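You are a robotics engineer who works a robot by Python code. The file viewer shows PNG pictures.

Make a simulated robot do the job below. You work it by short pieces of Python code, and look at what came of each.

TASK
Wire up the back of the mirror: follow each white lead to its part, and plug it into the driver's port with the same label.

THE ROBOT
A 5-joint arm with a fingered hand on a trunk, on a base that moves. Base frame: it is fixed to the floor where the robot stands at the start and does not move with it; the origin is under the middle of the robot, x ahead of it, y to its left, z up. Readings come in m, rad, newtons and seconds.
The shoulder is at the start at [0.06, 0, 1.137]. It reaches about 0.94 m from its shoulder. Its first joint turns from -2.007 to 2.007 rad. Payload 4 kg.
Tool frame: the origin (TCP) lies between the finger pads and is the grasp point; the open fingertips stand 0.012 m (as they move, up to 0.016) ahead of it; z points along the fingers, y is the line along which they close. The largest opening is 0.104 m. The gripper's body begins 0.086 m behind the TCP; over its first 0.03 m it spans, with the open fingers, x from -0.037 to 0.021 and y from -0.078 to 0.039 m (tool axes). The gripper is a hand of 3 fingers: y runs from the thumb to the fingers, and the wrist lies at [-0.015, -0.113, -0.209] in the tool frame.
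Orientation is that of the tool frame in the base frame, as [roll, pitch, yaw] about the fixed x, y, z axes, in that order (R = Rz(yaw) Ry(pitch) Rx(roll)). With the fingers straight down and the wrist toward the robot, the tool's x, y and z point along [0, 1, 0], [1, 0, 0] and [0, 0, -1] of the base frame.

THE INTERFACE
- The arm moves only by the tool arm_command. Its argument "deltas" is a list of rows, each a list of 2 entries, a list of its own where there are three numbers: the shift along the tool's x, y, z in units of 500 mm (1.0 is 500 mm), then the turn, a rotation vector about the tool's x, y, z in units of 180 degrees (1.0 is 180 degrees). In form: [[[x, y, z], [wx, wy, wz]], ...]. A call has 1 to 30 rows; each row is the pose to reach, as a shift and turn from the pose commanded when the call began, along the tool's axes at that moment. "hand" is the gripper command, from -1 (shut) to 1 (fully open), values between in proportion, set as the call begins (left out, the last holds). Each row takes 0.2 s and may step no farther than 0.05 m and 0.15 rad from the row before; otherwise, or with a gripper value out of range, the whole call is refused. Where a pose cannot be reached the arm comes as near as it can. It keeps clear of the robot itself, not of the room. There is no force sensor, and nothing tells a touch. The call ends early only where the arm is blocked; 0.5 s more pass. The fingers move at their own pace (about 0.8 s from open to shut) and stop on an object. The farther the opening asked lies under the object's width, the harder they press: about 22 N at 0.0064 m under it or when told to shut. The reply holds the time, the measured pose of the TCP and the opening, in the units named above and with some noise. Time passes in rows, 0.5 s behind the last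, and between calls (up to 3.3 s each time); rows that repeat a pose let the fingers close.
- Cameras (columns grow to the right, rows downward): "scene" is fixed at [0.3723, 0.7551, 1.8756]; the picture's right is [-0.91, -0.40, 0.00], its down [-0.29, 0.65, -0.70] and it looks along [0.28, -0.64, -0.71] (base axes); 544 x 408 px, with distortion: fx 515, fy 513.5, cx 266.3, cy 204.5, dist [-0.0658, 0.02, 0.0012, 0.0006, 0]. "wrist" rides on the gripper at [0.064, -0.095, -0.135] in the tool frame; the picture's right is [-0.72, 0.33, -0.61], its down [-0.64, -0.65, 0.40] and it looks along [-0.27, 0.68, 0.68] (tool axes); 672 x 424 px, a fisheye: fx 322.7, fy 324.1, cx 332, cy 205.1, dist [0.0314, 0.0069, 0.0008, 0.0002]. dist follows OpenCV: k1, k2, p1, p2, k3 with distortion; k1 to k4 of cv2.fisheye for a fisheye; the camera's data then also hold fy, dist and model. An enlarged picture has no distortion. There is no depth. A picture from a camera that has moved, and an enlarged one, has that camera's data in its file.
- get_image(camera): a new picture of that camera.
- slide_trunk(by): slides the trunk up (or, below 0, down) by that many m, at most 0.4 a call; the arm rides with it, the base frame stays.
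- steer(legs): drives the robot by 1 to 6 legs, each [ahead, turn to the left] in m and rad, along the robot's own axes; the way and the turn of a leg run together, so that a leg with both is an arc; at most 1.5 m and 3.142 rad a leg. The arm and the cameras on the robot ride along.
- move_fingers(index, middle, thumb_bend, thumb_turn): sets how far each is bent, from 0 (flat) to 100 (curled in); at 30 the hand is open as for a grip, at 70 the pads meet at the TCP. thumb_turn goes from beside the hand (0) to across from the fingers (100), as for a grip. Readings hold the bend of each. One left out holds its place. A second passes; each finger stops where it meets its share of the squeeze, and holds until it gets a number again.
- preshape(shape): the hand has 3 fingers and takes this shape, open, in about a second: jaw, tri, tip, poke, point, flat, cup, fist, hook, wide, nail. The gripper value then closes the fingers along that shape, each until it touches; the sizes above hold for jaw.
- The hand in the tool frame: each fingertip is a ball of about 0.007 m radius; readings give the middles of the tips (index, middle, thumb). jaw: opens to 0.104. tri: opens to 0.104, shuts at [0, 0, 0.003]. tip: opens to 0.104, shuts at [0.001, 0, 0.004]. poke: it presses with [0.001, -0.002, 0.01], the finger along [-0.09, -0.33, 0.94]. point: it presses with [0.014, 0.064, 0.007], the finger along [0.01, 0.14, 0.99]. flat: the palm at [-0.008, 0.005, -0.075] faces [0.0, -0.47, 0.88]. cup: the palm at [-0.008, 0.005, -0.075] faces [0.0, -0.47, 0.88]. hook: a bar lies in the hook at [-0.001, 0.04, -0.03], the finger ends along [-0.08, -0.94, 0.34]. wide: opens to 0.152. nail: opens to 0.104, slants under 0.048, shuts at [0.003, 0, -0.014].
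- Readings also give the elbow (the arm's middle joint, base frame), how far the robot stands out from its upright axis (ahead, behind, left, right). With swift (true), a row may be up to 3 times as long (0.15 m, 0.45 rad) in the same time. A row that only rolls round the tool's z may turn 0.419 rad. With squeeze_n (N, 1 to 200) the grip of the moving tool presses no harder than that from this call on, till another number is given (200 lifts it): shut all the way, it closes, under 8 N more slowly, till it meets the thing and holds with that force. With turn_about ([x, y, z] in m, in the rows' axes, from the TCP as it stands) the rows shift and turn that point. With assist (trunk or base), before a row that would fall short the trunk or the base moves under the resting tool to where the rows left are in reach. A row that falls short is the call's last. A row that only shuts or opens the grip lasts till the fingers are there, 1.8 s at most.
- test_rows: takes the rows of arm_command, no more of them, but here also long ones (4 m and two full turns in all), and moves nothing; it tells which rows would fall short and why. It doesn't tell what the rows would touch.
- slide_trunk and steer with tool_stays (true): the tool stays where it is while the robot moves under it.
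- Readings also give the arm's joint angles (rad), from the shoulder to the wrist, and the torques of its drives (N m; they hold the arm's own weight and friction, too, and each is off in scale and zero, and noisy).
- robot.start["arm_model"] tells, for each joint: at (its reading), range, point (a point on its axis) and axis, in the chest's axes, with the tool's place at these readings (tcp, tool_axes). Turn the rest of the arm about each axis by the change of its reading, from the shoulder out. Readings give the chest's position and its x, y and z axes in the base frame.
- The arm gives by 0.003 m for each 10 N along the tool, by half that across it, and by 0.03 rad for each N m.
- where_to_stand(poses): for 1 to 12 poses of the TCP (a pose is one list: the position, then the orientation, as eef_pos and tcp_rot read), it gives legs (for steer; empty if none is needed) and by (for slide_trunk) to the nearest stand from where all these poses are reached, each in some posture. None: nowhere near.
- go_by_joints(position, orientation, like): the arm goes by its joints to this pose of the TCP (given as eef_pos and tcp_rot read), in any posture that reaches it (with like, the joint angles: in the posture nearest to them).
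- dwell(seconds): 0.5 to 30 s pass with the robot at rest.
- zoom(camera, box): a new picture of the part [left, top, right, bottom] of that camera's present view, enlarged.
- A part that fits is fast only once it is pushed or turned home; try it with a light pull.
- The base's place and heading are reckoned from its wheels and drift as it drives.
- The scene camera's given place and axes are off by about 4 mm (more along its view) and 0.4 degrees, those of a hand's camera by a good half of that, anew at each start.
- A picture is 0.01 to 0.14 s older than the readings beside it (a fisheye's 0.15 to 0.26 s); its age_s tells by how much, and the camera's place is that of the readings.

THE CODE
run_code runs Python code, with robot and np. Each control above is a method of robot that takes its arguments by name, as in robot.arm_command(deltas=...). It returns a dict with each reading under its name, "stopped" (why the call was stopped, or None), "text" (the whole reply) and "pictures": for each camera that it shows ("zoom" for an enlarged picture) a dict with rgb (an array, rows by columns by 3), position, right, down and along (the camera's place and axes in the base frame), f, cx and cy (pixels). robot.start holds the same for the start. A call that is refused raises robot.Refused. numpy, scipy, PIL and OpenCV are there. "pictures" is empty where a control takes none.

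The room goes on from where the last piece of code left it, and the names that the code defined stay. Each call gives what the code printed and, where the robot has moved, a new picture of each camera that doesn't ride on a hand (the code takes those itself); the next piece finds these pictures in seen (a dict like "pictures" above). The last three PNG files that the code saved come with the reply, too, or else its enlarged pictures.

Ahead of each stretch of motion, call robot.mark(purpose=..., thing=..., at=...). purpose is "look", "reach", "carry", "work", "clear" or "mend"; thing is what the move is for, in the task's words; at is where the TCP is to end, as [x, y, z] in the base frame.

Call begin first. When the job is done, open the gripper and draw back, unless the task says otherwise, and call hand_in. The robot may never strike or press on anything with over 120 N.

Request:
begin()

```text
The code runs in /workdir/runs/start0.
clock: 0.0
eef_pos: [0.3088, -0.1372, 0.6095]
tcp_rot: [2.642, -0.047, 0.984]
grip_width: 0.1035
shape: jaw
bend: [30.0, 30.0, 30.0, 97.0]
fingertips: [[0.0057, 0.0579, 0.0036], [-0.0111, 0.0588, 0.0045], [-0.0001, -0.0593, 0.0018]]
joint angles: [0.567, 1.848, 0.0, 2.108, 0.0, -1.96, 0.051]
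joint torques: [-0.49, -13.16, 1.6, 4.42, 0.17, -0.96, 0.09]
elbow: [0.329, -0.1702, 1.0092]
trunk travel left (down, up): [-0.65, 0.34]
robot x, y, heading: [-0.0042, 0.0015, -0.002]
stands out: [0.411, 0.286, 0.326, 0.326]
chest position: [0.0003, 0.0005, 1.1364]
chest axes: [[1.0, 0.0, 0.0], [0.0, 1.0, 0.0], [0.0, 0.0, 1.0]]
at 0 s; pictures: scene
```

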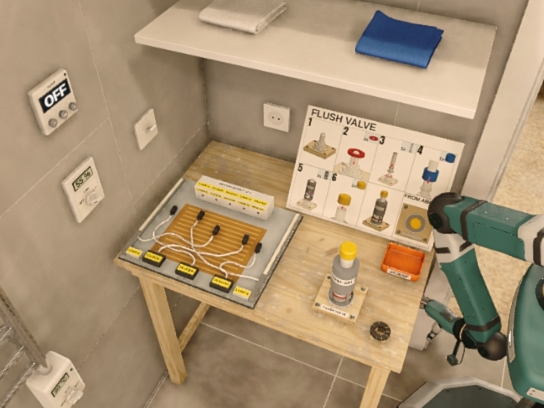

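```python
print(robot.start.keys())
for k,v in robot.start.items():
    if k not in('pictures',): print(k, v)
print({k:{a:b for a,b in v.items() if a!='rgb'} for k,v in robot.start['pictures'].items()})
from PIL import Image
z=robot.zoom(camera='scene',box=[110,160,310,310])
p=z['pictures']['zoom']; print({a:b for a,b in p.items() if a!='rgb'}, p['rgb'].shape)
Image.fromarray(p['rgb']).save('z0.png')
w=robot.get_image(camera='wrist')
p=w['pictures']['wrist']; print({a:b for a,b in p.items() if a!='rgb'}, p['rgb'].shape)
Image.fromarray(p['rgb']).save('w0.png')
```

```text
dict_keys(['stopped', 'text', 'clock', 'eef_pos', 'tcp_rot', 'grip_width', 'shape', 'bend', 'fingertips', 'joint angles', 'joint torques', 'elbow', 'trunk travel left (down, up)', 'robot x, y, heading', 'stands out', 'chest position', 'chest axes', 'pictures', 'arm_model'])
stopped None
text clock: 0.0
eef_pos: [0.3088, -0.1372, 0.6095]
tcp_rot: [2.642, -0.047, 0.984]
grip_width: 0.1035
shape: jaw
bend: [30.0, 30.0, 30.0, 97.0]
fingertips: [[0.0057, 0.0579, 0.0036], [-0.0111, 0.0588, 0.0045], [-0.0001, -0.0593, 0.0018]]
joint angles: [0.567, 1.848, 0.0, 2.108, 0.0, -1.96, 0.051]
joint torques: [-0.49, -13.16, 1.6, 4.42, 0.17, -0.96, 0.09]
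elbow: [0.329, -0.1702, 1.0092]
trunk travel left (down, up): [-0.65, 0.34]
robot x, y, heading: [-0.0042, 0.0015, -0.002]
stands out: [0.411, 0.286, 0.326, 0.326]
chest position: [0.0003, 0.0005, 1.1364]
chest axes: [[1.0, 0.0, 0.0], [0.0, 1.0, 0.0], [0.0, 0.0, 1.0]]
clock 0.0
eef_pos [0.3088, -0.1372, 0.6095]
tcp_rot [2.642, -0.047, 0.984]
grip_width 0.1035
shape jaw
bend [30.0, 30.0, 30.0, 97.0]
fingertips [[0.0057, 0.0579, 0.0036], [-0.0111, 0.0588, 0.0045], [-0.0001, -0.0593, 0.0018]]
joint angles [0.567, 1.848, 0.0, 2.108, 0.0, -1.96, 0.051]
joint torques [-0.49, -13.16, 1.6, 4.42, 0.17, -0.96, 0.09]
elbow [0.329, -0.1702, 1.0092]
trunk travel left (down, up) [-0.65, 0.34]
robot x, y, heading [-0.0042, 0.0015, -0.002]
stands out [0.411, 0.286, 0.326, 0.326]
chest position [0.0003, 0.0005, 1.1364]
chest axes [[1.0, 0.0, 0.0], [0.0, 1.0, 0.0], [0.0, 0.0, 1.0]]
arm_model {'at': [0.56653, 1.84795, 0.0, 2.10906, 0.0, -1.95983, 0.05009], 'range': [[-1.95477, 1.95477], [-0.31416, 2.70526], [0.0, 0.0], [0.03491, 2.56563], [0.0, 0.0], [-2.00713, 2.00713], [-3.00197, 3.00197]], 'point': [[0.06, 0.0, -0.0999], [0.06, 0.0, 0.0001], [0.1426, -0.0526, -0.0278], [0.3268, -0.1697, -0.1287], [0.2787, -0.1391, -0.2337], [0.1305, -0.0449, -0.3991], [0.1843, -0.0791, -0.428]], 'axis': [[0.0, 0.0, -1.0], [0.5367, 0.8438, 0.0], [0.0, 0.0, 0.0], [0.5367, 0.8438, 0.0], [0.0, 0.0, 0.0], [0.5367, 0.8438, 0.0], [0.7682, -0.4887, -0.4137]], 'slides': [False, False, False, False, False, False, False], 'tcp': [0.3084, -0.138, -0.5278], 'tool_axes': [[0.5536, 0.8316, 0.0457], [0.7192, -0.505, 0.4772], [0.4199, -0.2313, -0.8776]]}
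{'scene': {'position': array([0.3723, 0.7551, 1.8756]), 'right': array([-0.9146, -0.4043,  0.    ]), 'down': array([-0.2884,  0.6525, -0.7008]), 'along': array([ 0.2833, -0.641 , -0.7134]), 'f': 515.0, 'cx': 266.3, 'cy': 204.5, 'fy': 513.5, 'dist': array([-0.0658,  0.02  ,  0.0012,  0.0006,  0.    ]), 'model': 'radial', 'age_s': 0.038}, 'wrist': {'position': array([ 0.2191, -0.0049,  0.6843]), 'right': array([-0.4208, -0.6212,  0.6611]), 'down': array([-0.655 , -0.296 , -0.6952]), 'along': array([ 0.6275, -0.7256, -0.2822]), 'f': 322.7, 'cx': 332.0, 'cy': 205.1, 'fy': 324.1, 'dist': array([0.0314, 0.0069, 0.0008, 0.0002]), 'model': 'fisheye', 'age_s': 0.223}}
{'position': array([0.3723, 0.7551, 1.8756]), 'right': array([-0.9146, -0.4043,  0.    ]), 'down': array([-0.2884,  0.6525, -0.7008]), 'along': array([ 0.2833, -0.641 , -0.7134]), 'f': 1390.4, 'cx': 425.7, 'cy': 121.6, 'age_s': 0.038} (410, 544, 3)
{'position': array([ 0.2191, -0.0049,  0.6843]), 'right': array([-0.4208, -0.6212,  0.6611]), 'down': array([-0.655 , -0.296 , -0.6952]), 'along': array([ 0.6275, -0.7256, -0.2822]), 'f': 322.7, 'cx': 332.0, 'cy': 205.1, 'fy': 324.1, 'dist': array([0.0314, 0.0069, 0.0008, 0.0002]), 'model': 'fisheye', 'age_s': 0.223} (424, 672, 3)
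at 0 s; pictures: z0.png, w0.png
```

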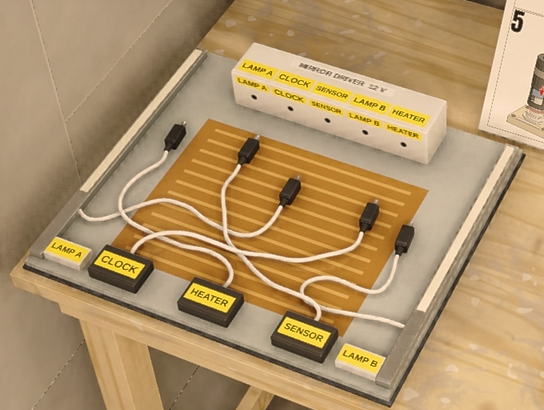

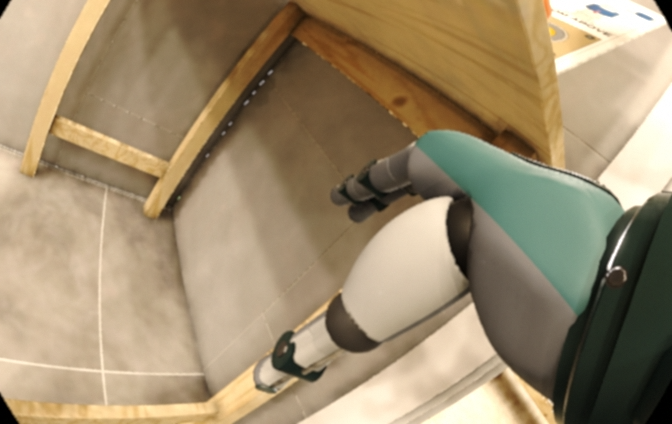

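```python
import cv2
def zz(box,name,cam='scene',sc=2):
    z=robot.zoom(camera=cam,box=box)
    p=z['pictures']['zoom']
    im=p['rgb']
    if sc!=1: im=cv2.resize(im,None,fx=sc,fy=sc,interpolation=cv2.INTER_CUBIC)
    Image.fromarray(im).save(name)
    print(name,{a:b for a,b in p.items() if a!='rgb'}, p['rgb'].shape)
    return p
Z1=zz([125,205,215,275],'z1.png')
Z2=zz([180,220,275,300],'z2.png')
Z3=zz([188,168,282,238],'z3.png')
```

```text
z1.png {'position': array([0.3723, 0.7551, 1.8756]), 'right': array([-0.9146, -0.4043,  0.    ]), 'down': array([-0.2884,  0.6525, -0.7008]), 'along': array([ 0.2833, -0.641 , -0.7134]), 'f': 2985.9, 'cx': 833.1, 'cy': -2.6, 'age_s': 0.038} (410, 544, 3)
z2.png {'position': array([0.3723, 0.7551, 1.8756]), 'right': array([-0.9146, -0.4043,  0.    ]), 'down': array([-0.2884,  0.6525, -0.7008]), 'along': array([ 0.2833, -0.641 , -0.7134]), 'f': 2620.5, 'cx': 470.3, 'cy': -79.4, 'age_s': 0.038} (410, 544, 3)
z3.png {'position': array([0.3723, 0.7551, 1.8756]), 'right': array([-0.9146, -0.4043,  0.    ]), 'down': array([-0.2884,  0.6525, -0.7008]), 'along': array([ 0.2833, -0.641 , -0.7134]), 'f': 2973.4, 'cx': 453.0, 'cy': 213.4, 'age_s': 0.038} (410, 544, 3)
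at 0 s; pictures: z1.png, z2.png, z3.png
```

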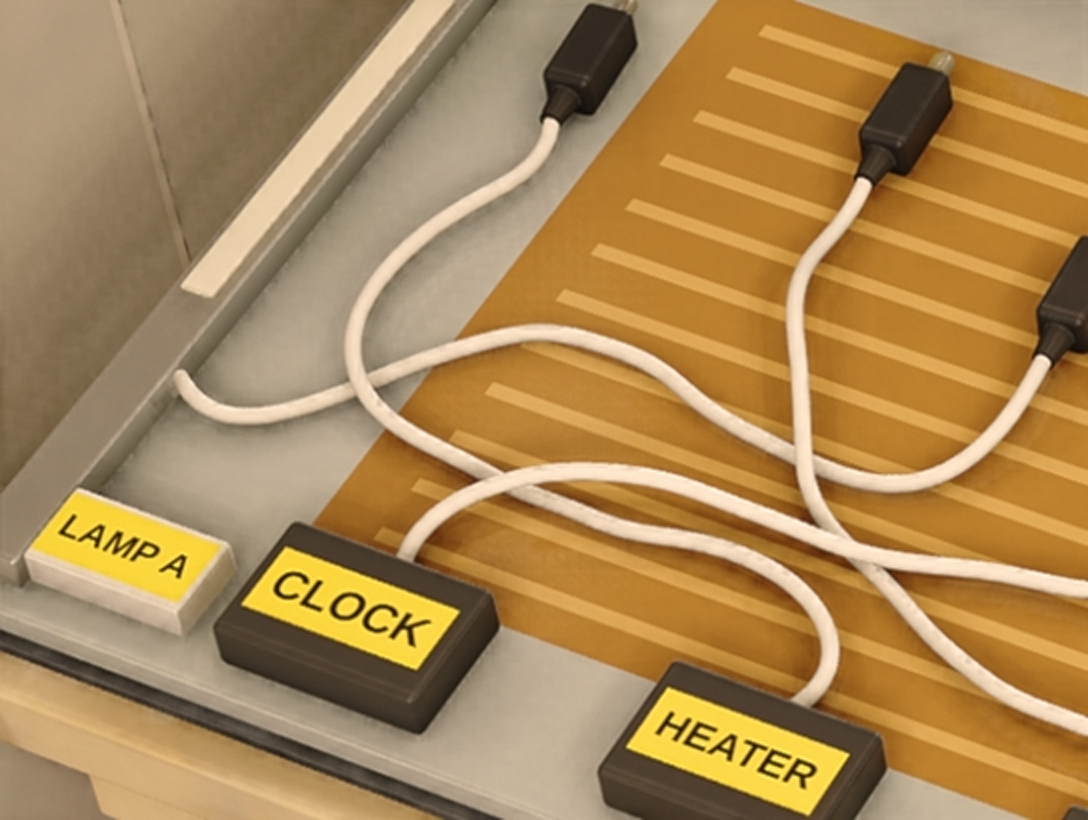

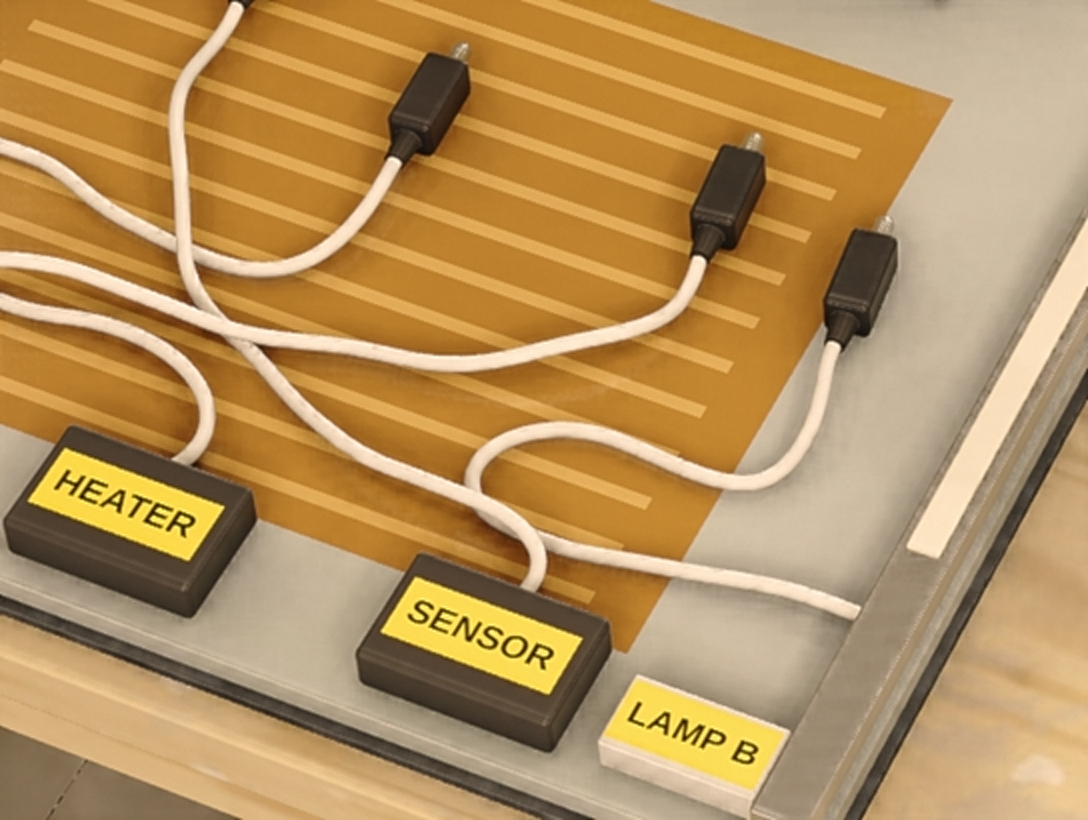

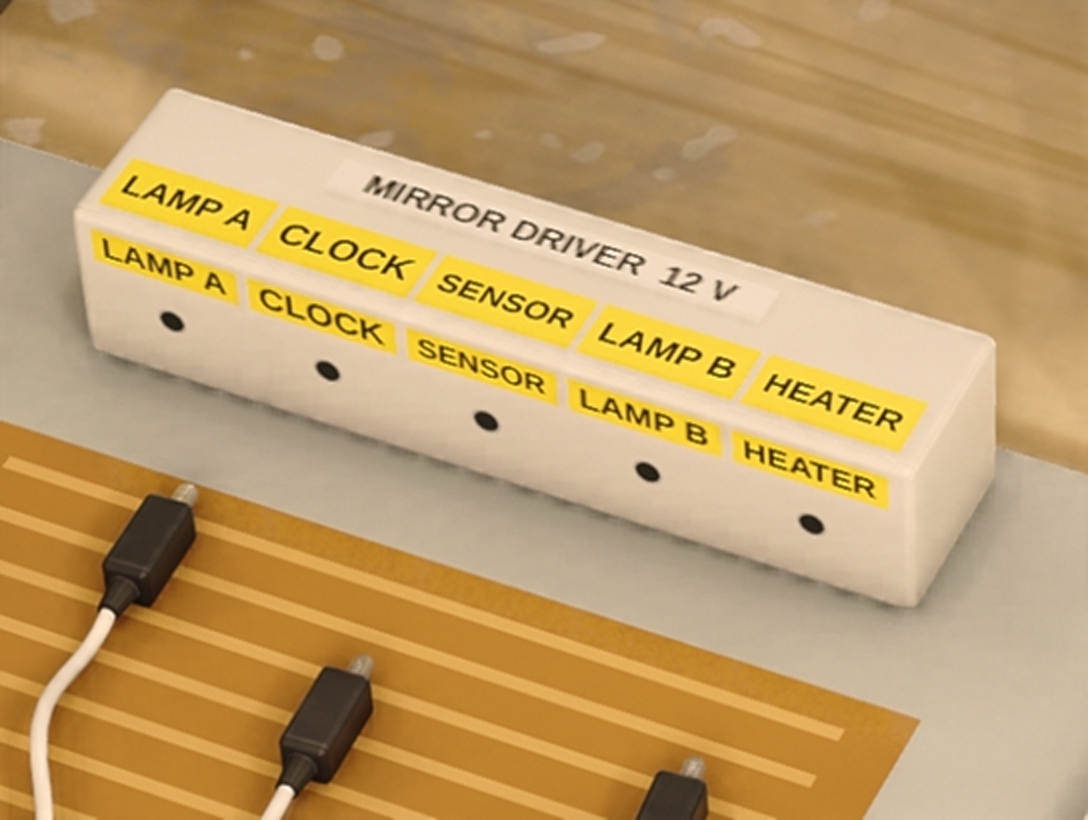

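```python
Z4=zz([208,255,242,281],'z4.png')
Z5=zz([180,238,214,264],'z5.png')
Z6=zz([148,232,182,258],'z6.png')
```

```text
z4.png {'position': array([0.3723, 0.7551, 1.8756]), 'right': array([-0.9146, -0.4043,  0.    ]), 'down': array([-0.2884,  0.6525, -0.7008]), 'along': array([ 0.2833, -0.641 , -0.7134]), 'f': 7828.6, 'cx': 901.0, 'cy': -764.9, 'age_s': 0.038} (410, 544, 3)
z5.png {'position': array([0.3723, 0.7551, 1.8756]), 'right': array([-0.9146, -0.4043,  0.    ]), 'down': array([-0.2884,  0.6525, -0.7008]), 'along': array([ 0.2833, -0.641 , -0.7134]), 'f': 7828.6, 'cx': 1327.9, 'cy': -505.1, 'age_s': 0.038} (410, 544, 3)
z6.png {'position': array([0.3723, 0.7551, 1.8756]), 'right': array([-0.9146, -0.4043,  0.    ]), 'down': array([-0.2884,  0.6525, -0.7008]), 'along': array([ 0.2833, -0.641 , -0.7134]), 'f': 7828.6, 'cx': 1816.9, 'cy': -414.2, 'age_s': 0.038} (410, 544, 3)
at 0 s; pictures: z4.png, z5.png, z6.png
```

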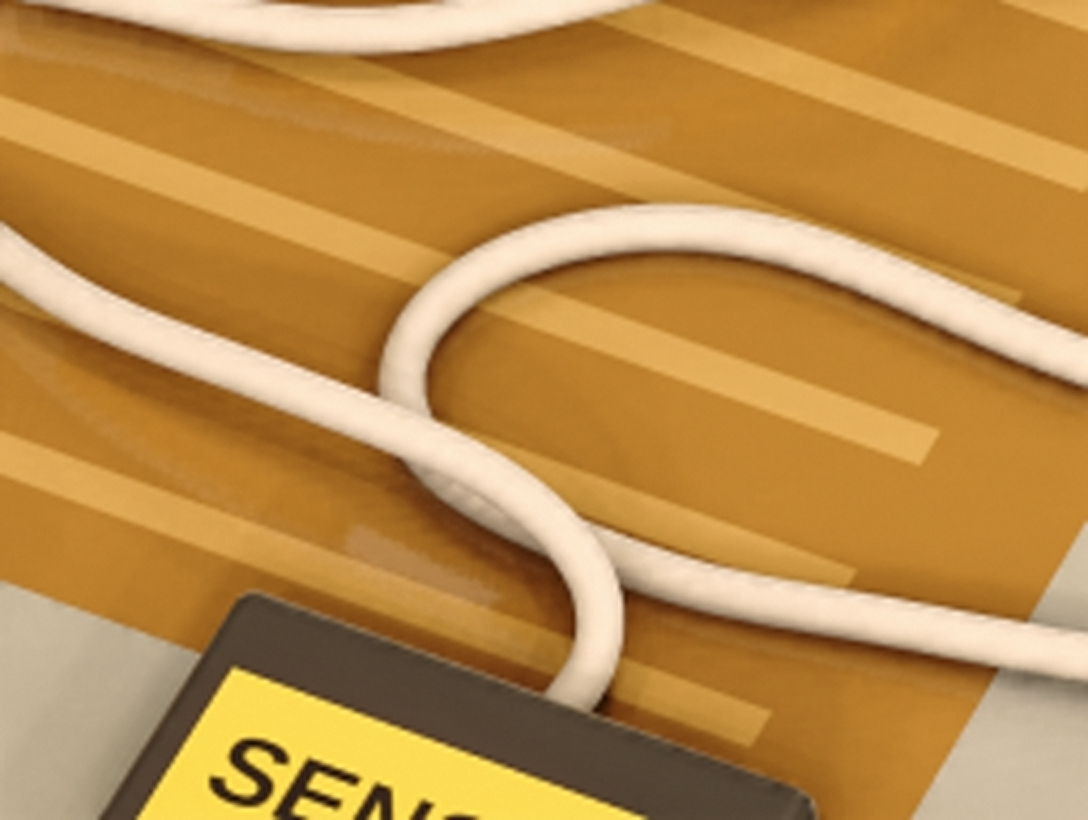

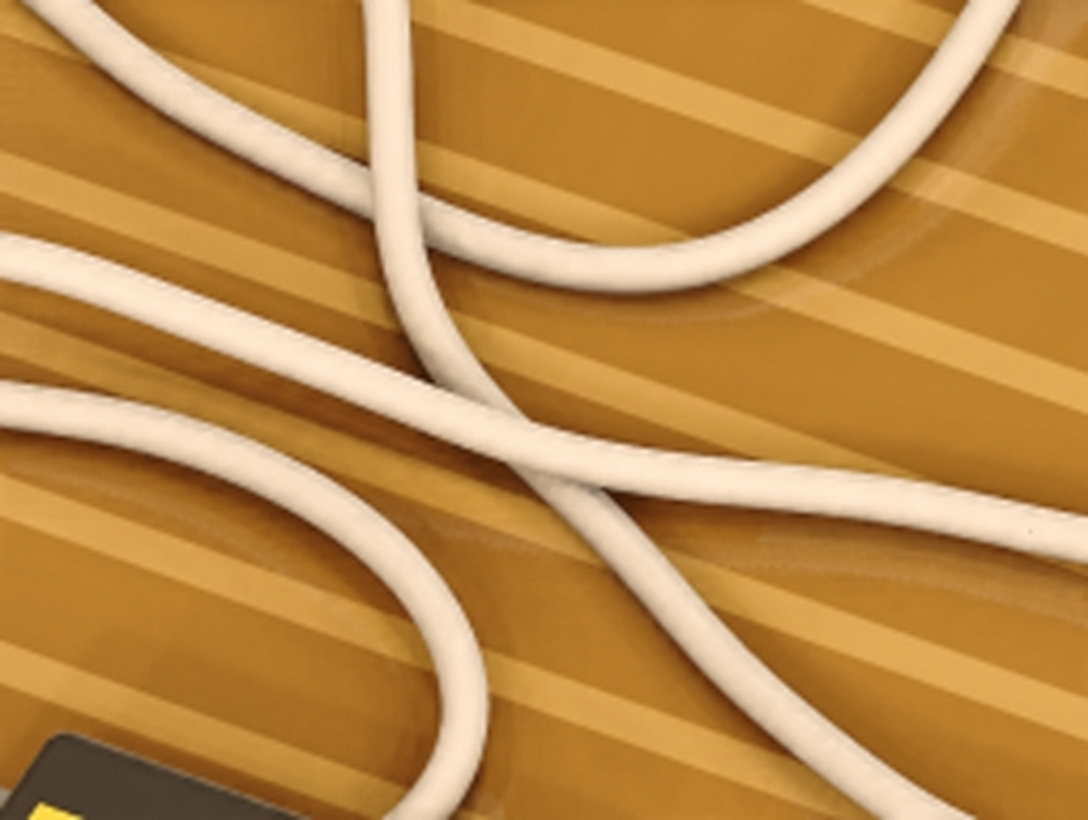

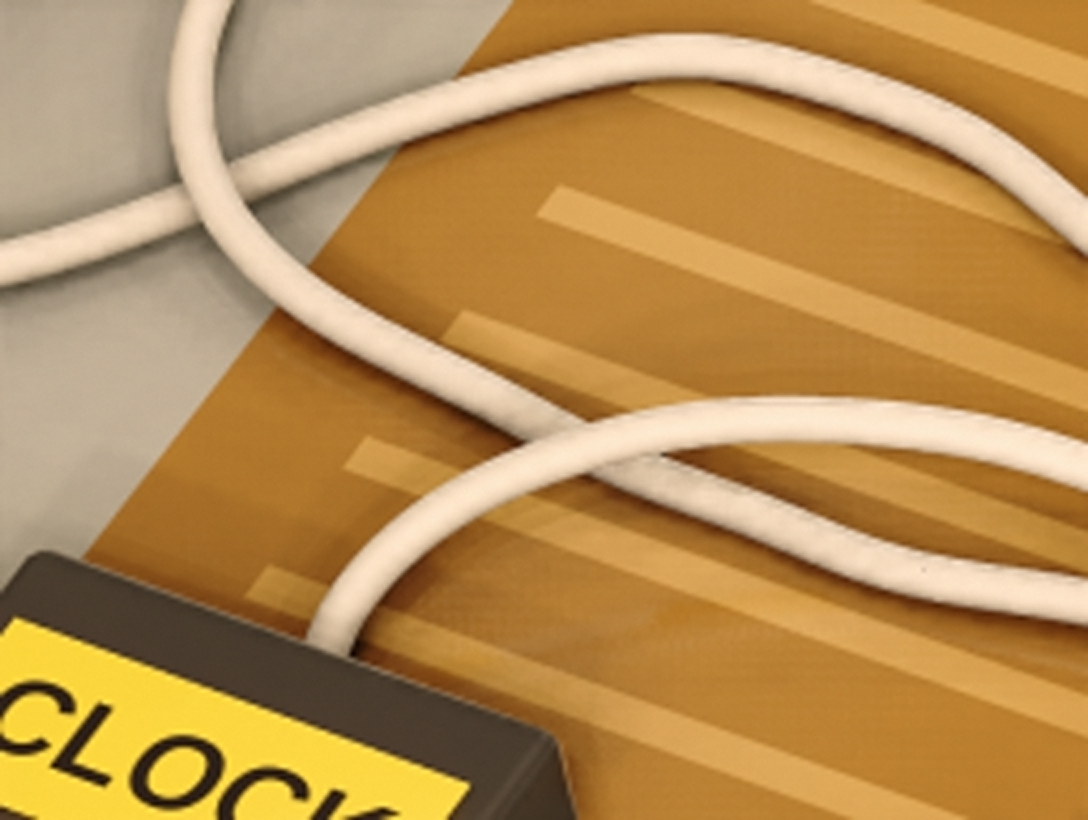

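```python
from scipy.spatial.transform import Rotation as Rot
from scipy.optimize import least_squares
np.set_printoptions(precision=4,suppress=True,linewidth=160)
def camR(p):
    M=np.array([p['right'],p['down'],p['along']]).T
    U,S,Vt=np.linalg.svd(M); return U@Vt
def Kof(p): return np.array([[p['f'],0,p['cx']],[0,p.get('fy',p['f']),p['cy']],[0,0,1.]])
def ray(p,u,v):
    K=Kof(p); pt=np.array([[[u,v]]],float)
    m=p.get('model')
    if m=='fisheye': n=cv2.fisheye.undistortPoints(pt,K,np.array(p['dist'],float))[0,0]
    elif m=='radial': n=cv2.undistortPoints(pt,K,np.array(p['dist'],float))[0,0]
    else: n=np.array([(u-K[0,2])/K[0,0],(v-K[1,2])/K[1,1]])
    d=camR(p)@np.array([n[0],n[1],1.]); return np.array(p['position'],float),d/np.linalg.norm(d)
def proj(p,X):
    X=np.atleast_2d(X); c=(X-p['position'])@camR(p); K=Kof(p); m=p.get('model')
    if m=='fisheye':
        r=np.hypot(c[:,0],c[:,1]); th=np.arctan2(r,c[:,2]); k=p['dist']
        td=th*(1+k[0]*th**2+k[1]*th**4+k[2]*th**6+k[3]*th**8)
        return np.c_[K[0,0]*td*c[:,0]/r+K[0,2],K[1,1]*td*c[:,1]/r+K[1,2]]
    if m=='radial': return cv2.projectPoints(c,np.zeros(3),np.zeros(3),K,np.array(p['dist'],float))[0][:,0]
    return np.c_[K[0,0]*c[:,0]/c[:,2]+K[0,2],K[1,1]*c[:,1]/c[:,2]+K[1,2]]
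def onz(p,u,v,z):
    o,d=ray(p,u,v); return o+d*(z-o[2])/d[2]
def tri(obs):
    A=np.zeros((3,3));b=np.zeros(3);rs=[]
    for p,u,v in obs:
        o,d=ray(p,u,v);M=np.eye(3)-np.outer(d,d);A+=M;b+=M@o;rs.append((o,M))
    X=np.linalg.solve(A,b); return X,[round(float(np.linalg.norm(M@(X-o))),4) for o,M in rs]
S0=robot.start['pictures']['scene']; W0=robot.start['pictures']['wrist']
Z7=zz([100,240,260,400],'z7.png')
Z8=zz([330,200,544,408],'z8.png')
Image.fromarray(cv2.resize(S0['rgb'],None,fx=2.5,fy=2.5,interpolation=cv2.INTER_CUBIC)).save('s0.png')
```

```text
z7.png {'position': array([0.3723, 0.7551, 1.8756]), 'right': array([-0.9146, -0.4043,  0.    ]), 'down': array([-0.2884,  0.6525, -0.7008]), 'along': array([ 0.2833, -0.641 , -0.7134]), 'f': 1292.0, 'cx': 491.7, 'cy': -89.5, 'age_s': 0.038} (410, 544, 3)
z8.png {'position': array([0.3723, 0.7551, 1.8756]), 'right': array([-0.9146, -0.4043,  0.    ]), 'down': array([-0.2884,  0.6525, -0.7008]), 'along': array([ 0.2833, -0.641 , -0.7134]), 'f': 986.6, 'cx': -4.6, 'cy': 9.1, 'age_s': 0.038} (410, 544, 3)
at 0 s; pictures: z7.png, z8.png, s0.png
```

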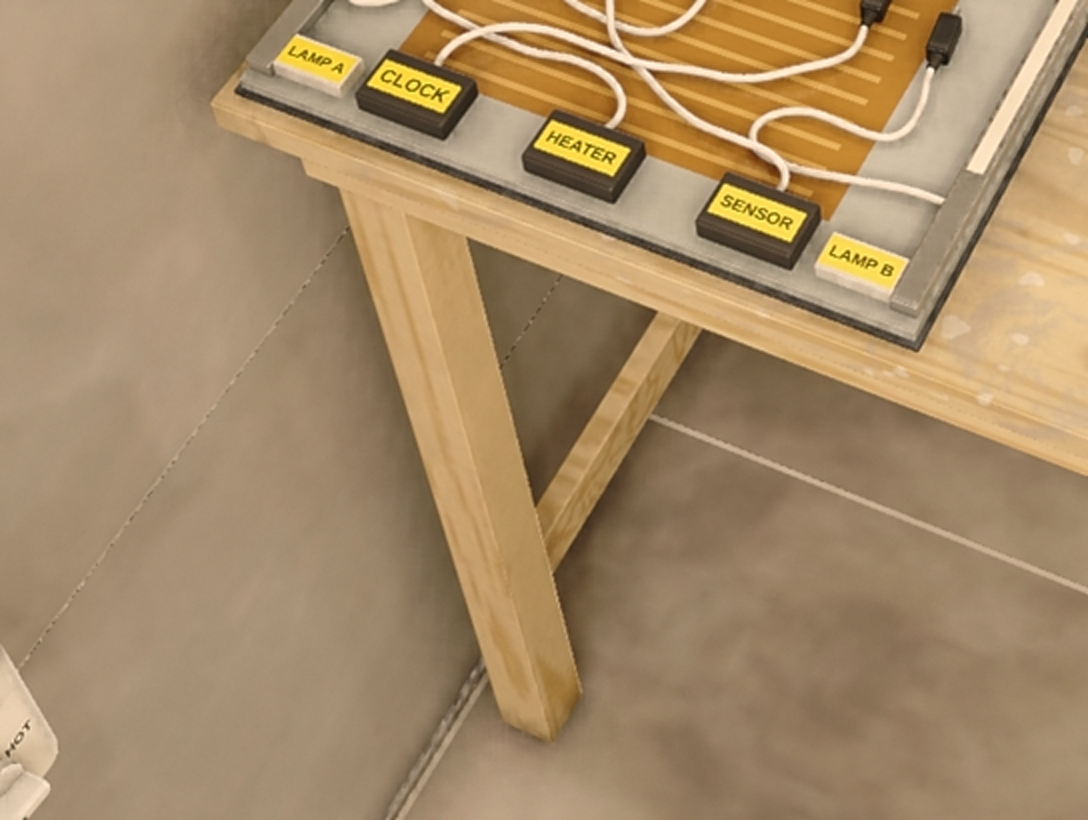

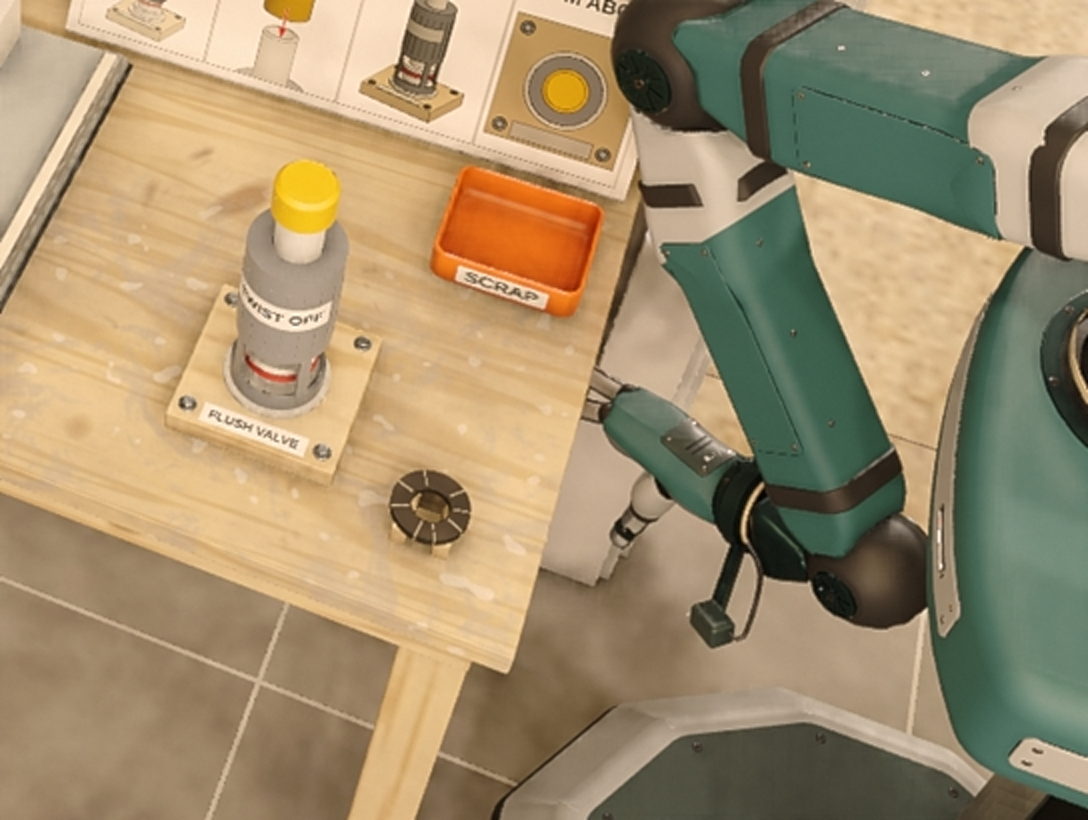

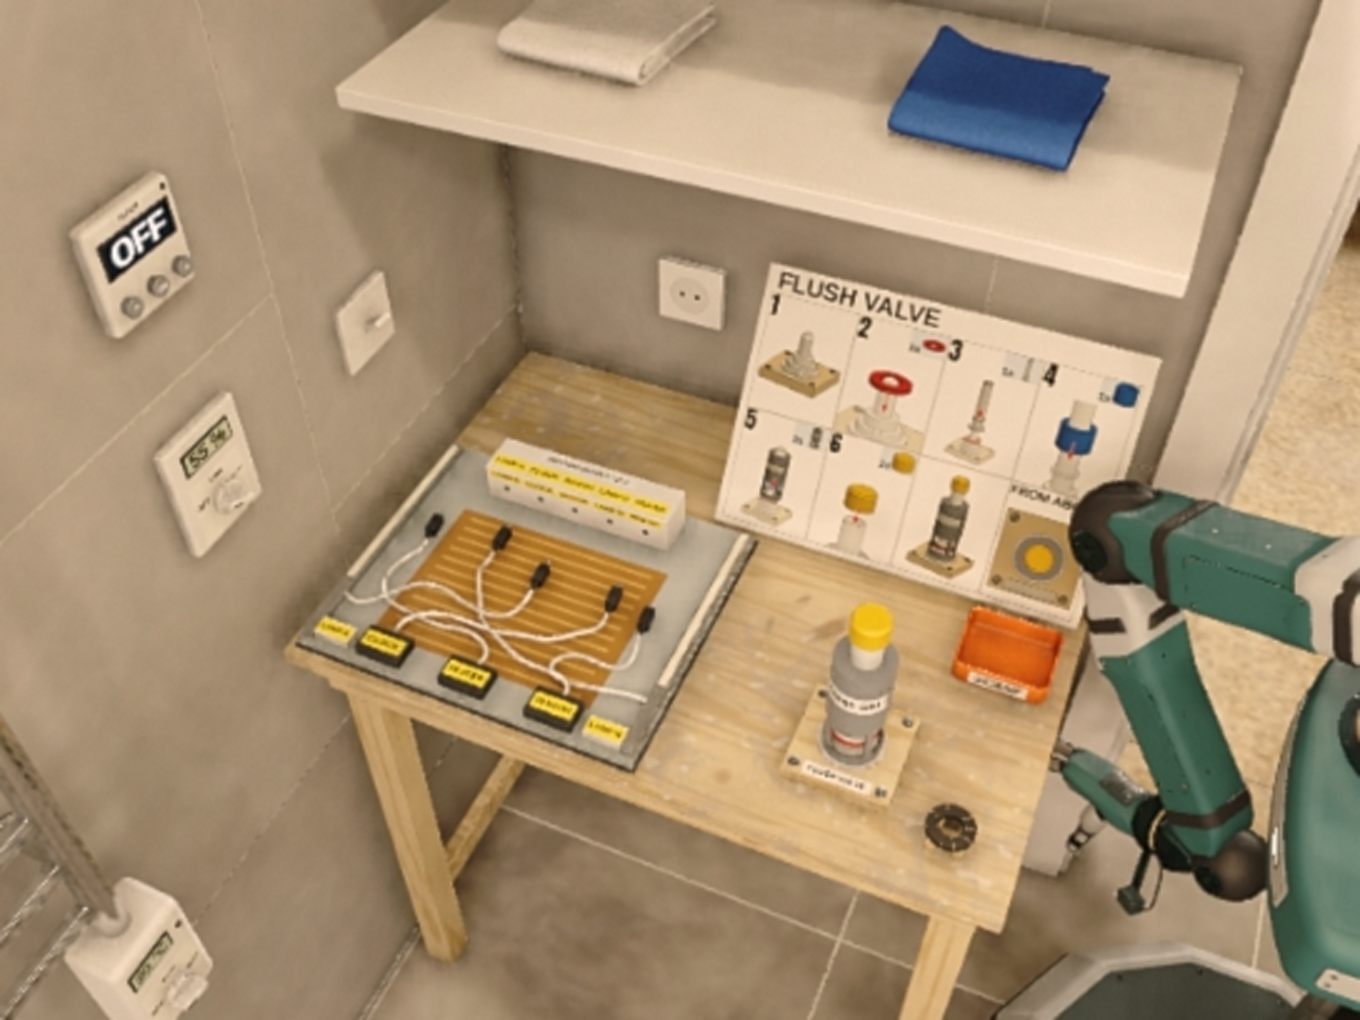

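```python
def h(u): return (u+0.5)/2-0.5
def pz(p,u,v,z): return onz(p,h(u),h(v),z)
B=pz(Z7,552,742,0);print('leg',B,pz(Z7,503,720,0),pz(Z7,582,692,0))
o,d=ray(Z7,h(404),h(213)); t=((B[:2]-o[:2])@d[:2])/(d[:2]@d[:2]); print('leg top',o+t*d)
for z in (0.72,0.76,0.8,0.84):
    print(z,'FL',pz(Z7,212,98,z),'FR',pz(Z8,511,668,z),'BL',onz(S0,528/2.5,352/2.5,z),'mirror',pz(Z7,918,347,z))
print('wall-floor left',pz(Z7,400,819,0),pz(Z7,487,680,0))
# wrist
for uv in [(152,218),(30,176),(175,215),(205,374),(104,375)]:
    print(uv,onz(W0,*uv,0))
Image.fromarray(cv2.resize(W0['rgb'],None,fx=2,fy=2,interpolation=cv2.INTER_CUBIC)).save('w0.png')
```

```text
leg [1.0217 0.091  0.    ] [1.0646 0.091  0.    ] [1.0211 0.0473 0.    ]
leg top [1.0243 0.0936 0.6745]
0.72 FL [1.1428 0.0949 0.72  ] FR [0.308  0.1029 0.72  ] BL [ 1.1423 -0.4974  0.72  ] mirror [0.7071 0.0828 0.72  ]
0.76 FL [1.1162 0.1178 0.76  ] FR [0.3103 0.1255 0.76  ] BL [ 1.1156 -0.4541  0.76  ] mirror [0.6955 0.106  0.76  ]
0.8 FL [1.0895 0.1406 0.8   ] FR [0.3125 0.1481 0.8   ] BL [ 1.089  -0.4107  0.8   ] mirror [0.6839 0.1293 0.8   ]
0.84 FL [1.0628 0.1635 0.84  ] FR [0.3147 0.1706 0.84  ] BL [ 1.0623 -0.3673  0.84  ] mirror [0.6724 0.1526 0.84  ]
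wall-floor left [1.0941 0.1875 0.    ] [1.0926 0.0684 0.    ]
(152, 218) [ 1.0343 -0.3429  0.    ]
(30, 176) [1.0363 0.0663 0.    ]
(175, 215) [ 1.087 -0.435  0.   ]
(205, 374) [ 0.511  -0.4315  0.    ]
(104, 375) [ 0.5019 -0.1812  0.    ]
at 0 s; pictures: w0.png
```

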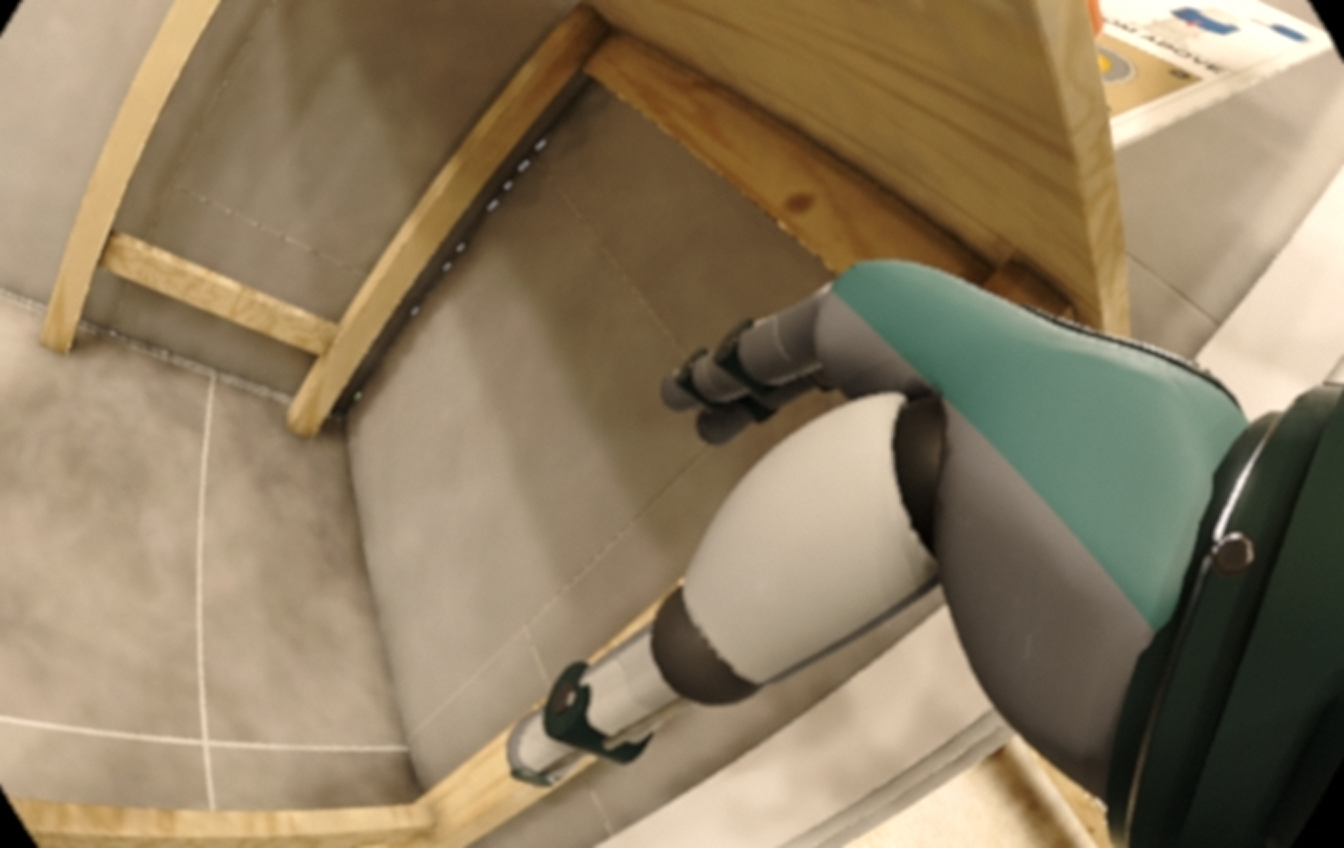

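```python
Za=zz([162,198,210,234],'za.png')
Zb=zz([228,226,276,262],'zb.png')
Zc=zz([228,186,280,225],'zc.png')
# table side edge from both cameras
def plane(p,a,b):
    o,d1=ray(p,*a);_,d2=ray(p,*b);n=np.cross(d1,d2);n/=np.linalg.norm(n);return n,n@o
n1,c1=plane(Z8,(h(511),h(668)),(h(620),h(280)))
for uv in [(1090,0),(1110,110),(1126,230),(1129,320)]:
    o,d=ray(W0,h(uv[0]),h(uv[1])); t=(c1-n1@o)/(n1@d); print(o+t*d)
```

```text
za.png {'position': array([0.3723, 0.7551, 1.8756]), 'right': array([-0.9146, -0.4043,  0.    ]), 'down': array([-0.2884,  0.6525, -0.7008]), 'along': array([ 0.2833, -0.641 , -0.7134]), 'f': 5796.5, 'cx': 1177.9, 'cy': 74.9, 'age_s': 0.038} (410, 544, 3)
zb.png {'position': array([0.3723, 0.7551, 1.8756]), 'right': array([-0.9146, -0.4043,  0.    ]), 'down': array([-0.2884,  0.6525, -0.7008]), 'along': array([ 0.2833, -0.641 , -0.7134]), 'f': 5837.1, 'cx': 434.1, 'cy': -244.3, 'age_s': 0.038} (410, 544, 3)
zc.png {'position': array([0.3723, 0.7551, 1.8756]), 'right': array([-0.9146, -0.4043,  0.    ]), 'down': array([-0.2884,  0.6525, -0.7008]), 'along': array([ 0.2833, -0.641 , -0.7134]), 'f': 5383.8, 'cx': 400.4, 'cy': 194.5, 'age_s': 0.038} (410, 544, 3)
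[ 0.31   -0.1194  0.7845]
[ 0.3097 -0.1588  0.7835]
[ 0.3092 -0.2225  0.7833]
[ 0.3086 -0.2941  0.7806]
at 0 s; pictures: za.png, zb.png, zc.png
```

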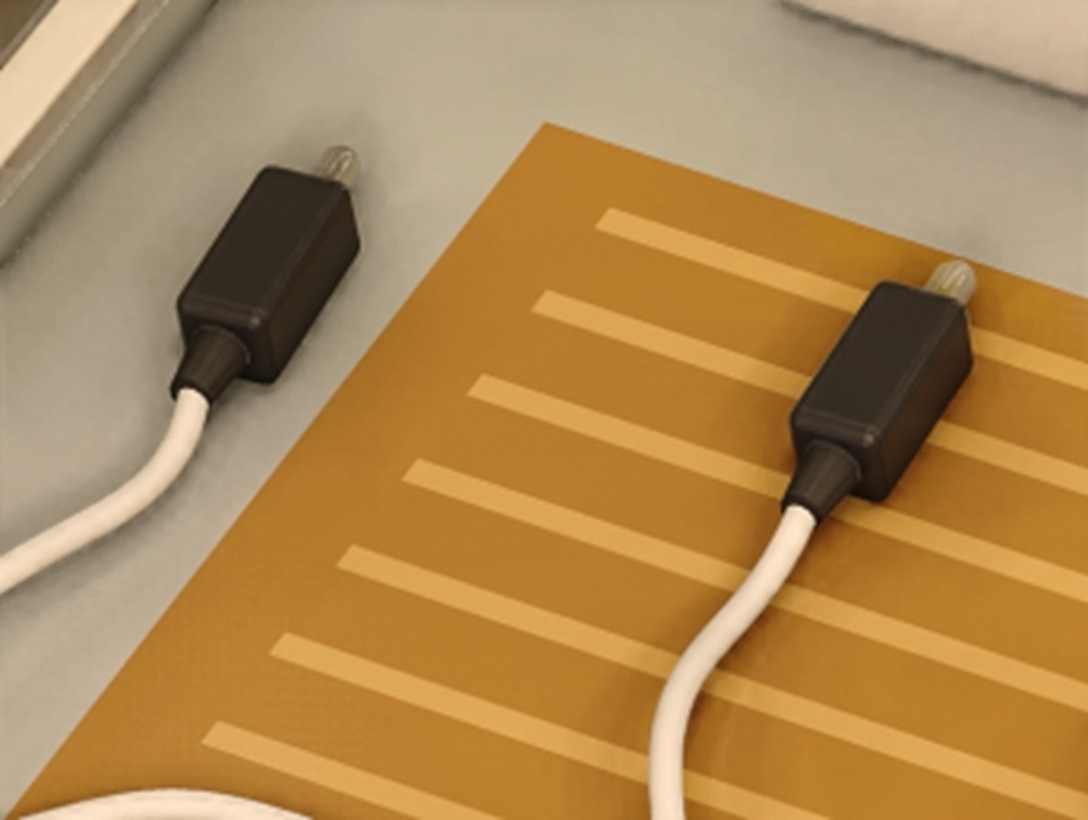

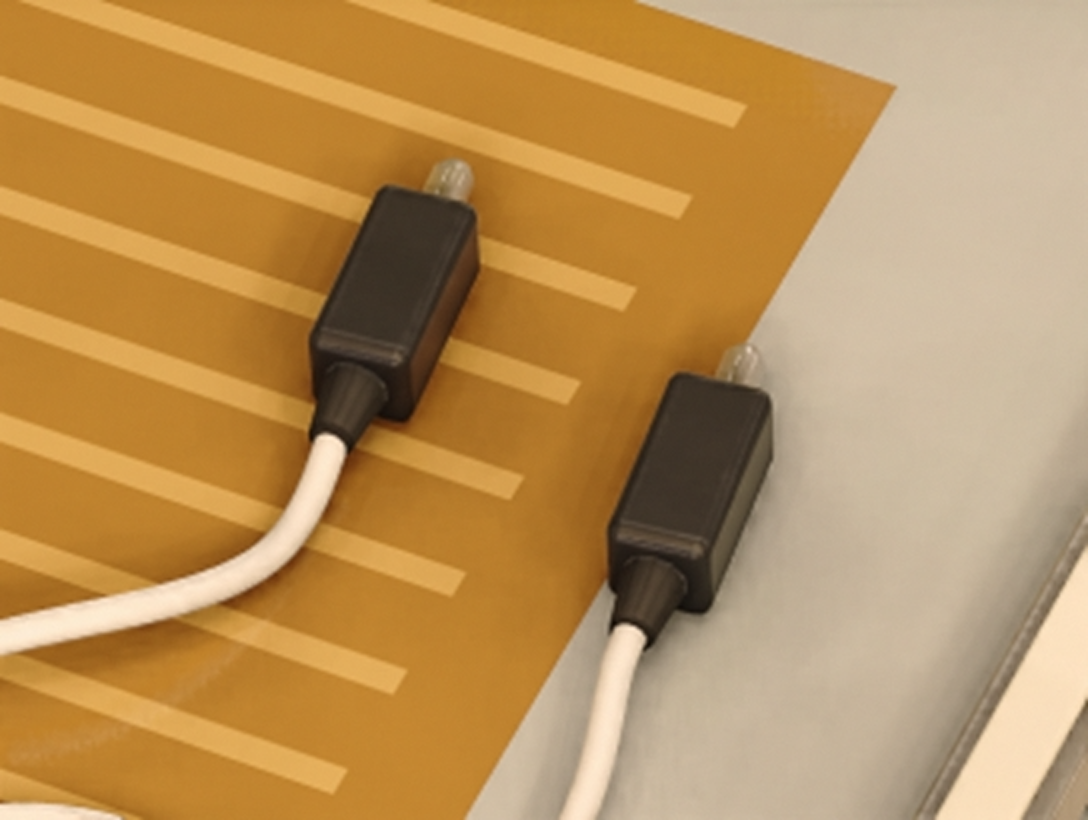

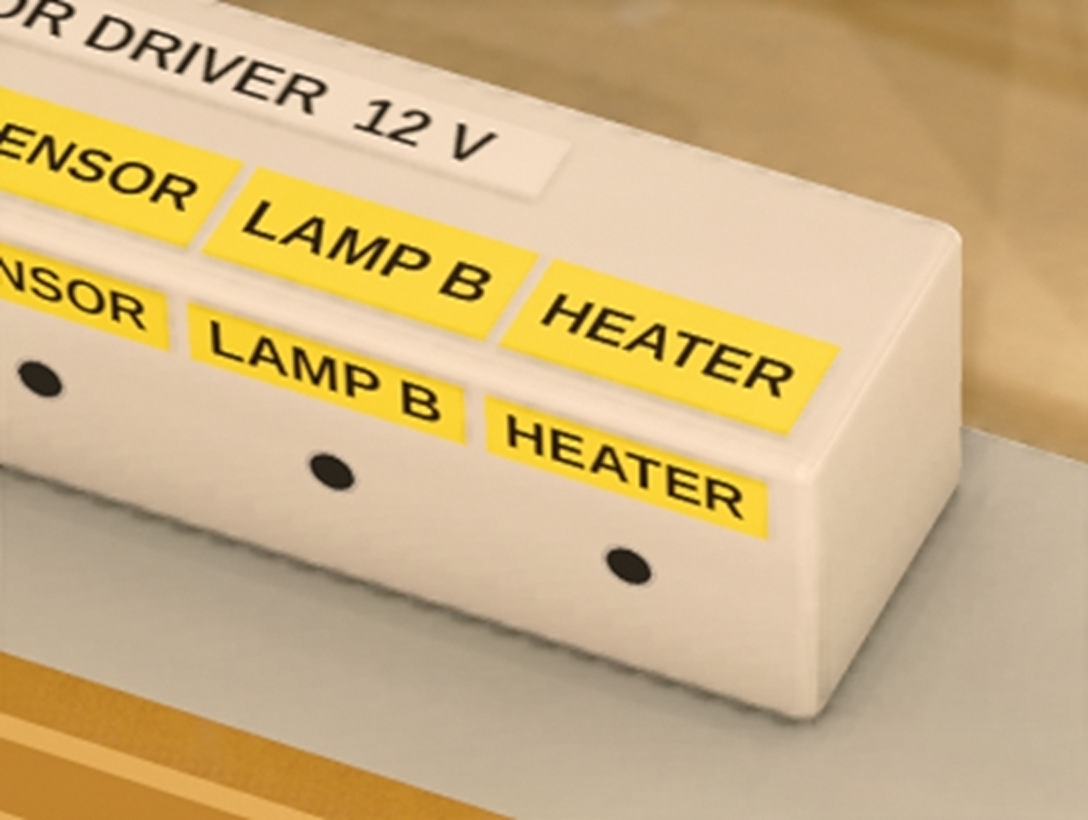

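```python
zm=0.80
def ony(p,u,v,y):
    o,d=ray(p,h(u),h(v)); return o+d*(y-o[1])/d[1]
c=pz(Zc,815,724,zm); c2=pz(Z3,97,352,zm); print('driver front bottom',c,c2,'back',pz(Zc,962,478,zm))
print('top',ony(Zc,812,470,c[1]))
for uv in [(172,321),(328,371),(486,421),(648,472),(812,524)]: print('port',ony(Z3,*uv,c[1]))
print('hole dia',ony(Zc,606,560,c[1]),ony(Zc,651,573,c[1]))
# plug4
b=pz(Zb,405,424,zm); print('p4 rear bottom right',b,'front bottom right',pz(Zb,480,268,zm),'top',ony(Zb,403,358,b[1]),ony(Zb,311,335,b[1]))
zt=ony(Zb,403,358,b[1])[2]
print('p4 top',pz(Zb,383,183,zt),pz(Zb,477,205,zt),'pin tip',pz(Zb,458,168,(zt+zm)/2))
for nm,p,fr,re,tip in [('P1',Za,(307,175),(222,308),(344,153)),('P2',Za,(921,290),(832,425),(958,268)),('P3',Z2,(447,58),(408,122),(462,47)),('P4',Zb,(430,194),(357,346),(458,168)),('P5',Zb,(722,381),(657,535),(746,352))]:
    f=pz(p,*fr,zt);r=pz(p,*re,zt);print(nm,f,r,np.linalg.norm(f-r),np.degrees(np.arctan2(f[0]-r[0],r[1]-f[1])),pz(p,*tip,(zt+zm)/2))
print('pad',pz(Za,546,123,zm),pz(Zb,896,87,zm),pz(Z2,627,653,zm))
print('strip',pz(Z1,183,288,zm+.012),pz(Z1,213,296,zm+.012),pz(Z2,908,549,zm+.012))
print('valve base',pz(Z8,330,484,0.79),pz(Z8,167,427,0.79),pz(Z8,277,385,0.805))
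vb=pz(Z8,277,385,0.805);print('valve top',ony(Z8,307,185,vb[1]))
def onx(p,u,v,x):
    o,d=ray(p,u,v); return o+d*(x-o[0])/d[0]
print('shelf',onx(S0,338/2.5,92/2.5,1.09),onx(S0,510/2.5,150/2.5,1.09))
print('switch',onx(S0,368/2.5,322/2.5,1.08),'hum',onx(S0,210/2.5,475/2.5,1.07),'timer',onx(S0,135/2.5,255/2.5,1.07),'rail',onx(S0,140/2.5,960/2.5,1.02),onx(S0,0,730/2.5,1.02))
for z in(0.2,0.25,0.3,0.35): print('base',z,[pz(Z8,*uv,z)[:2] for uv in [(500,805),(612,707),(780,688),(880,715),(985,790)]])
```

```text
driver front bottom [ 0.772  -0.1538  0.8   ] [ 1.0005 -0.1521  0.8   ] back [ 0.7721 -0.2046  0.8   ]
top [ 0.7725 -0.1538  0.8494]
port [ 0.9777 -0.1538  0.8187]
port [ 0.9331 -0.1538  0.8188]
port [ 0.8887 -0.1538  0.8191]
port [ 0.8439 -0.1538  0.8195]
port [ 0.7993 -0.1538  0.8198]
hole dia [ 0.803  -0.1538  0.8192] [ 0.7963 -0.1538  0.8195]
p4 rear bottom right [ 0.7883 -0.0486  0.8   ] front bottom right [ 0.7906 -0.0745  0.8   ] top [ 0.7882 -0.0486  0.8123] [ 0.8004 -0.0486  0.8107]
p4 top [ 0.8023 -0.0726  0.8123] [ 0.7904 -0.074   0.8123] pin tip [ 0.7975 -0.0832  0.8061]
P1 [ 1.0333 -0.0899  0.8123] [ 1.0309 -0.0652  0.8123] 0.024880417592969915 5.428878029707034 [ 1.0348 -0.1002  0.8061]
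P2 [ 0.9514 -0.1038  0.8123] [ 0.9502 -0.0786  0.8123] 0.02521668835737518 2.5850499546790355 [ 0.9522 -0.1141  0.8061]
P3 [ 0.8846 -0.0699  0.8123] [ 0.8834 -0.045   0.8123] 0.02497512465628768 2.726194503701172 [ 0.8857 -0.08    0.8061]
P4 [ 0.7964 -0.0733  0.8123] [ 0.794  -0.048   0.8123] 0.02536172800101932 5.2770782448440325 [ 0.7975 -0.0832  0.8061]
P5 [ 0.752  -0.0607  0.8123] [ 0.7492 -0.036   0.8123] 0.024789804052148496 6.39756287809516 [ 0.7534 -0.0707  0.8061]
pad [ 1.0173 -0.1205  0.8   ] [ 0.7562 -0.1218  0.8   ] [0.7564 0.0801 0.8   ]
strip [1.0784 0.0317 0.812 ] [1.0705 0.031  0.812 ] [0.7016 0.0306 0.812 ]
valve base [0.4443 0.0675 0.79  ] [0.5521 0.0697 0.79  ] [0.4959 0.021  0.805 ]
valve top [0.4994 0.021  1.0041]
shelf [ 1.09   -0.1239  1.3131] [ 1.09   -0.4146  1.1004]
switch [ 1.08   -0.0904  1.0752] hum [1.07   0.1736 1.0932] timer [1.07   0.1732 1.3254] rail [1.02   0.477  0.7646] [1.02   0.4701 1.1198]
base 0.2 [array([ 0.2585, -0.0639]), array([ 0.1886, -0.1905]), array([ 0.055 , -0.2689]), array([-0.0296, -0.2789]), array([-0.1199, -0.2454])]
base 0.25 [array([ 0.2619, -0.0395]), array([ 0.1941, -0.1623]), array([ 0.0645, -0.2384]), array([-0.0176, -0.248 ]), array([-0.1052, -0.2155])]
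base 0.3 [array([ 0.2653, -0.015 ]), array([ 0.1996, -0.1341]), array([ 0.0739, -0.2078]), array([-0.0056, -0.2172]), array([-0.0906, -0.1857])]
base 0.35 [array([0.2687, 0.0094]), array([ 0.2051, -0.1059]), array([ 0.0834, -0.1773]), array([ 0.0064, -0.1863]), array([-0.0759, -0.1558])]
at 0 s; pictures: none, as the robot has not moved
```

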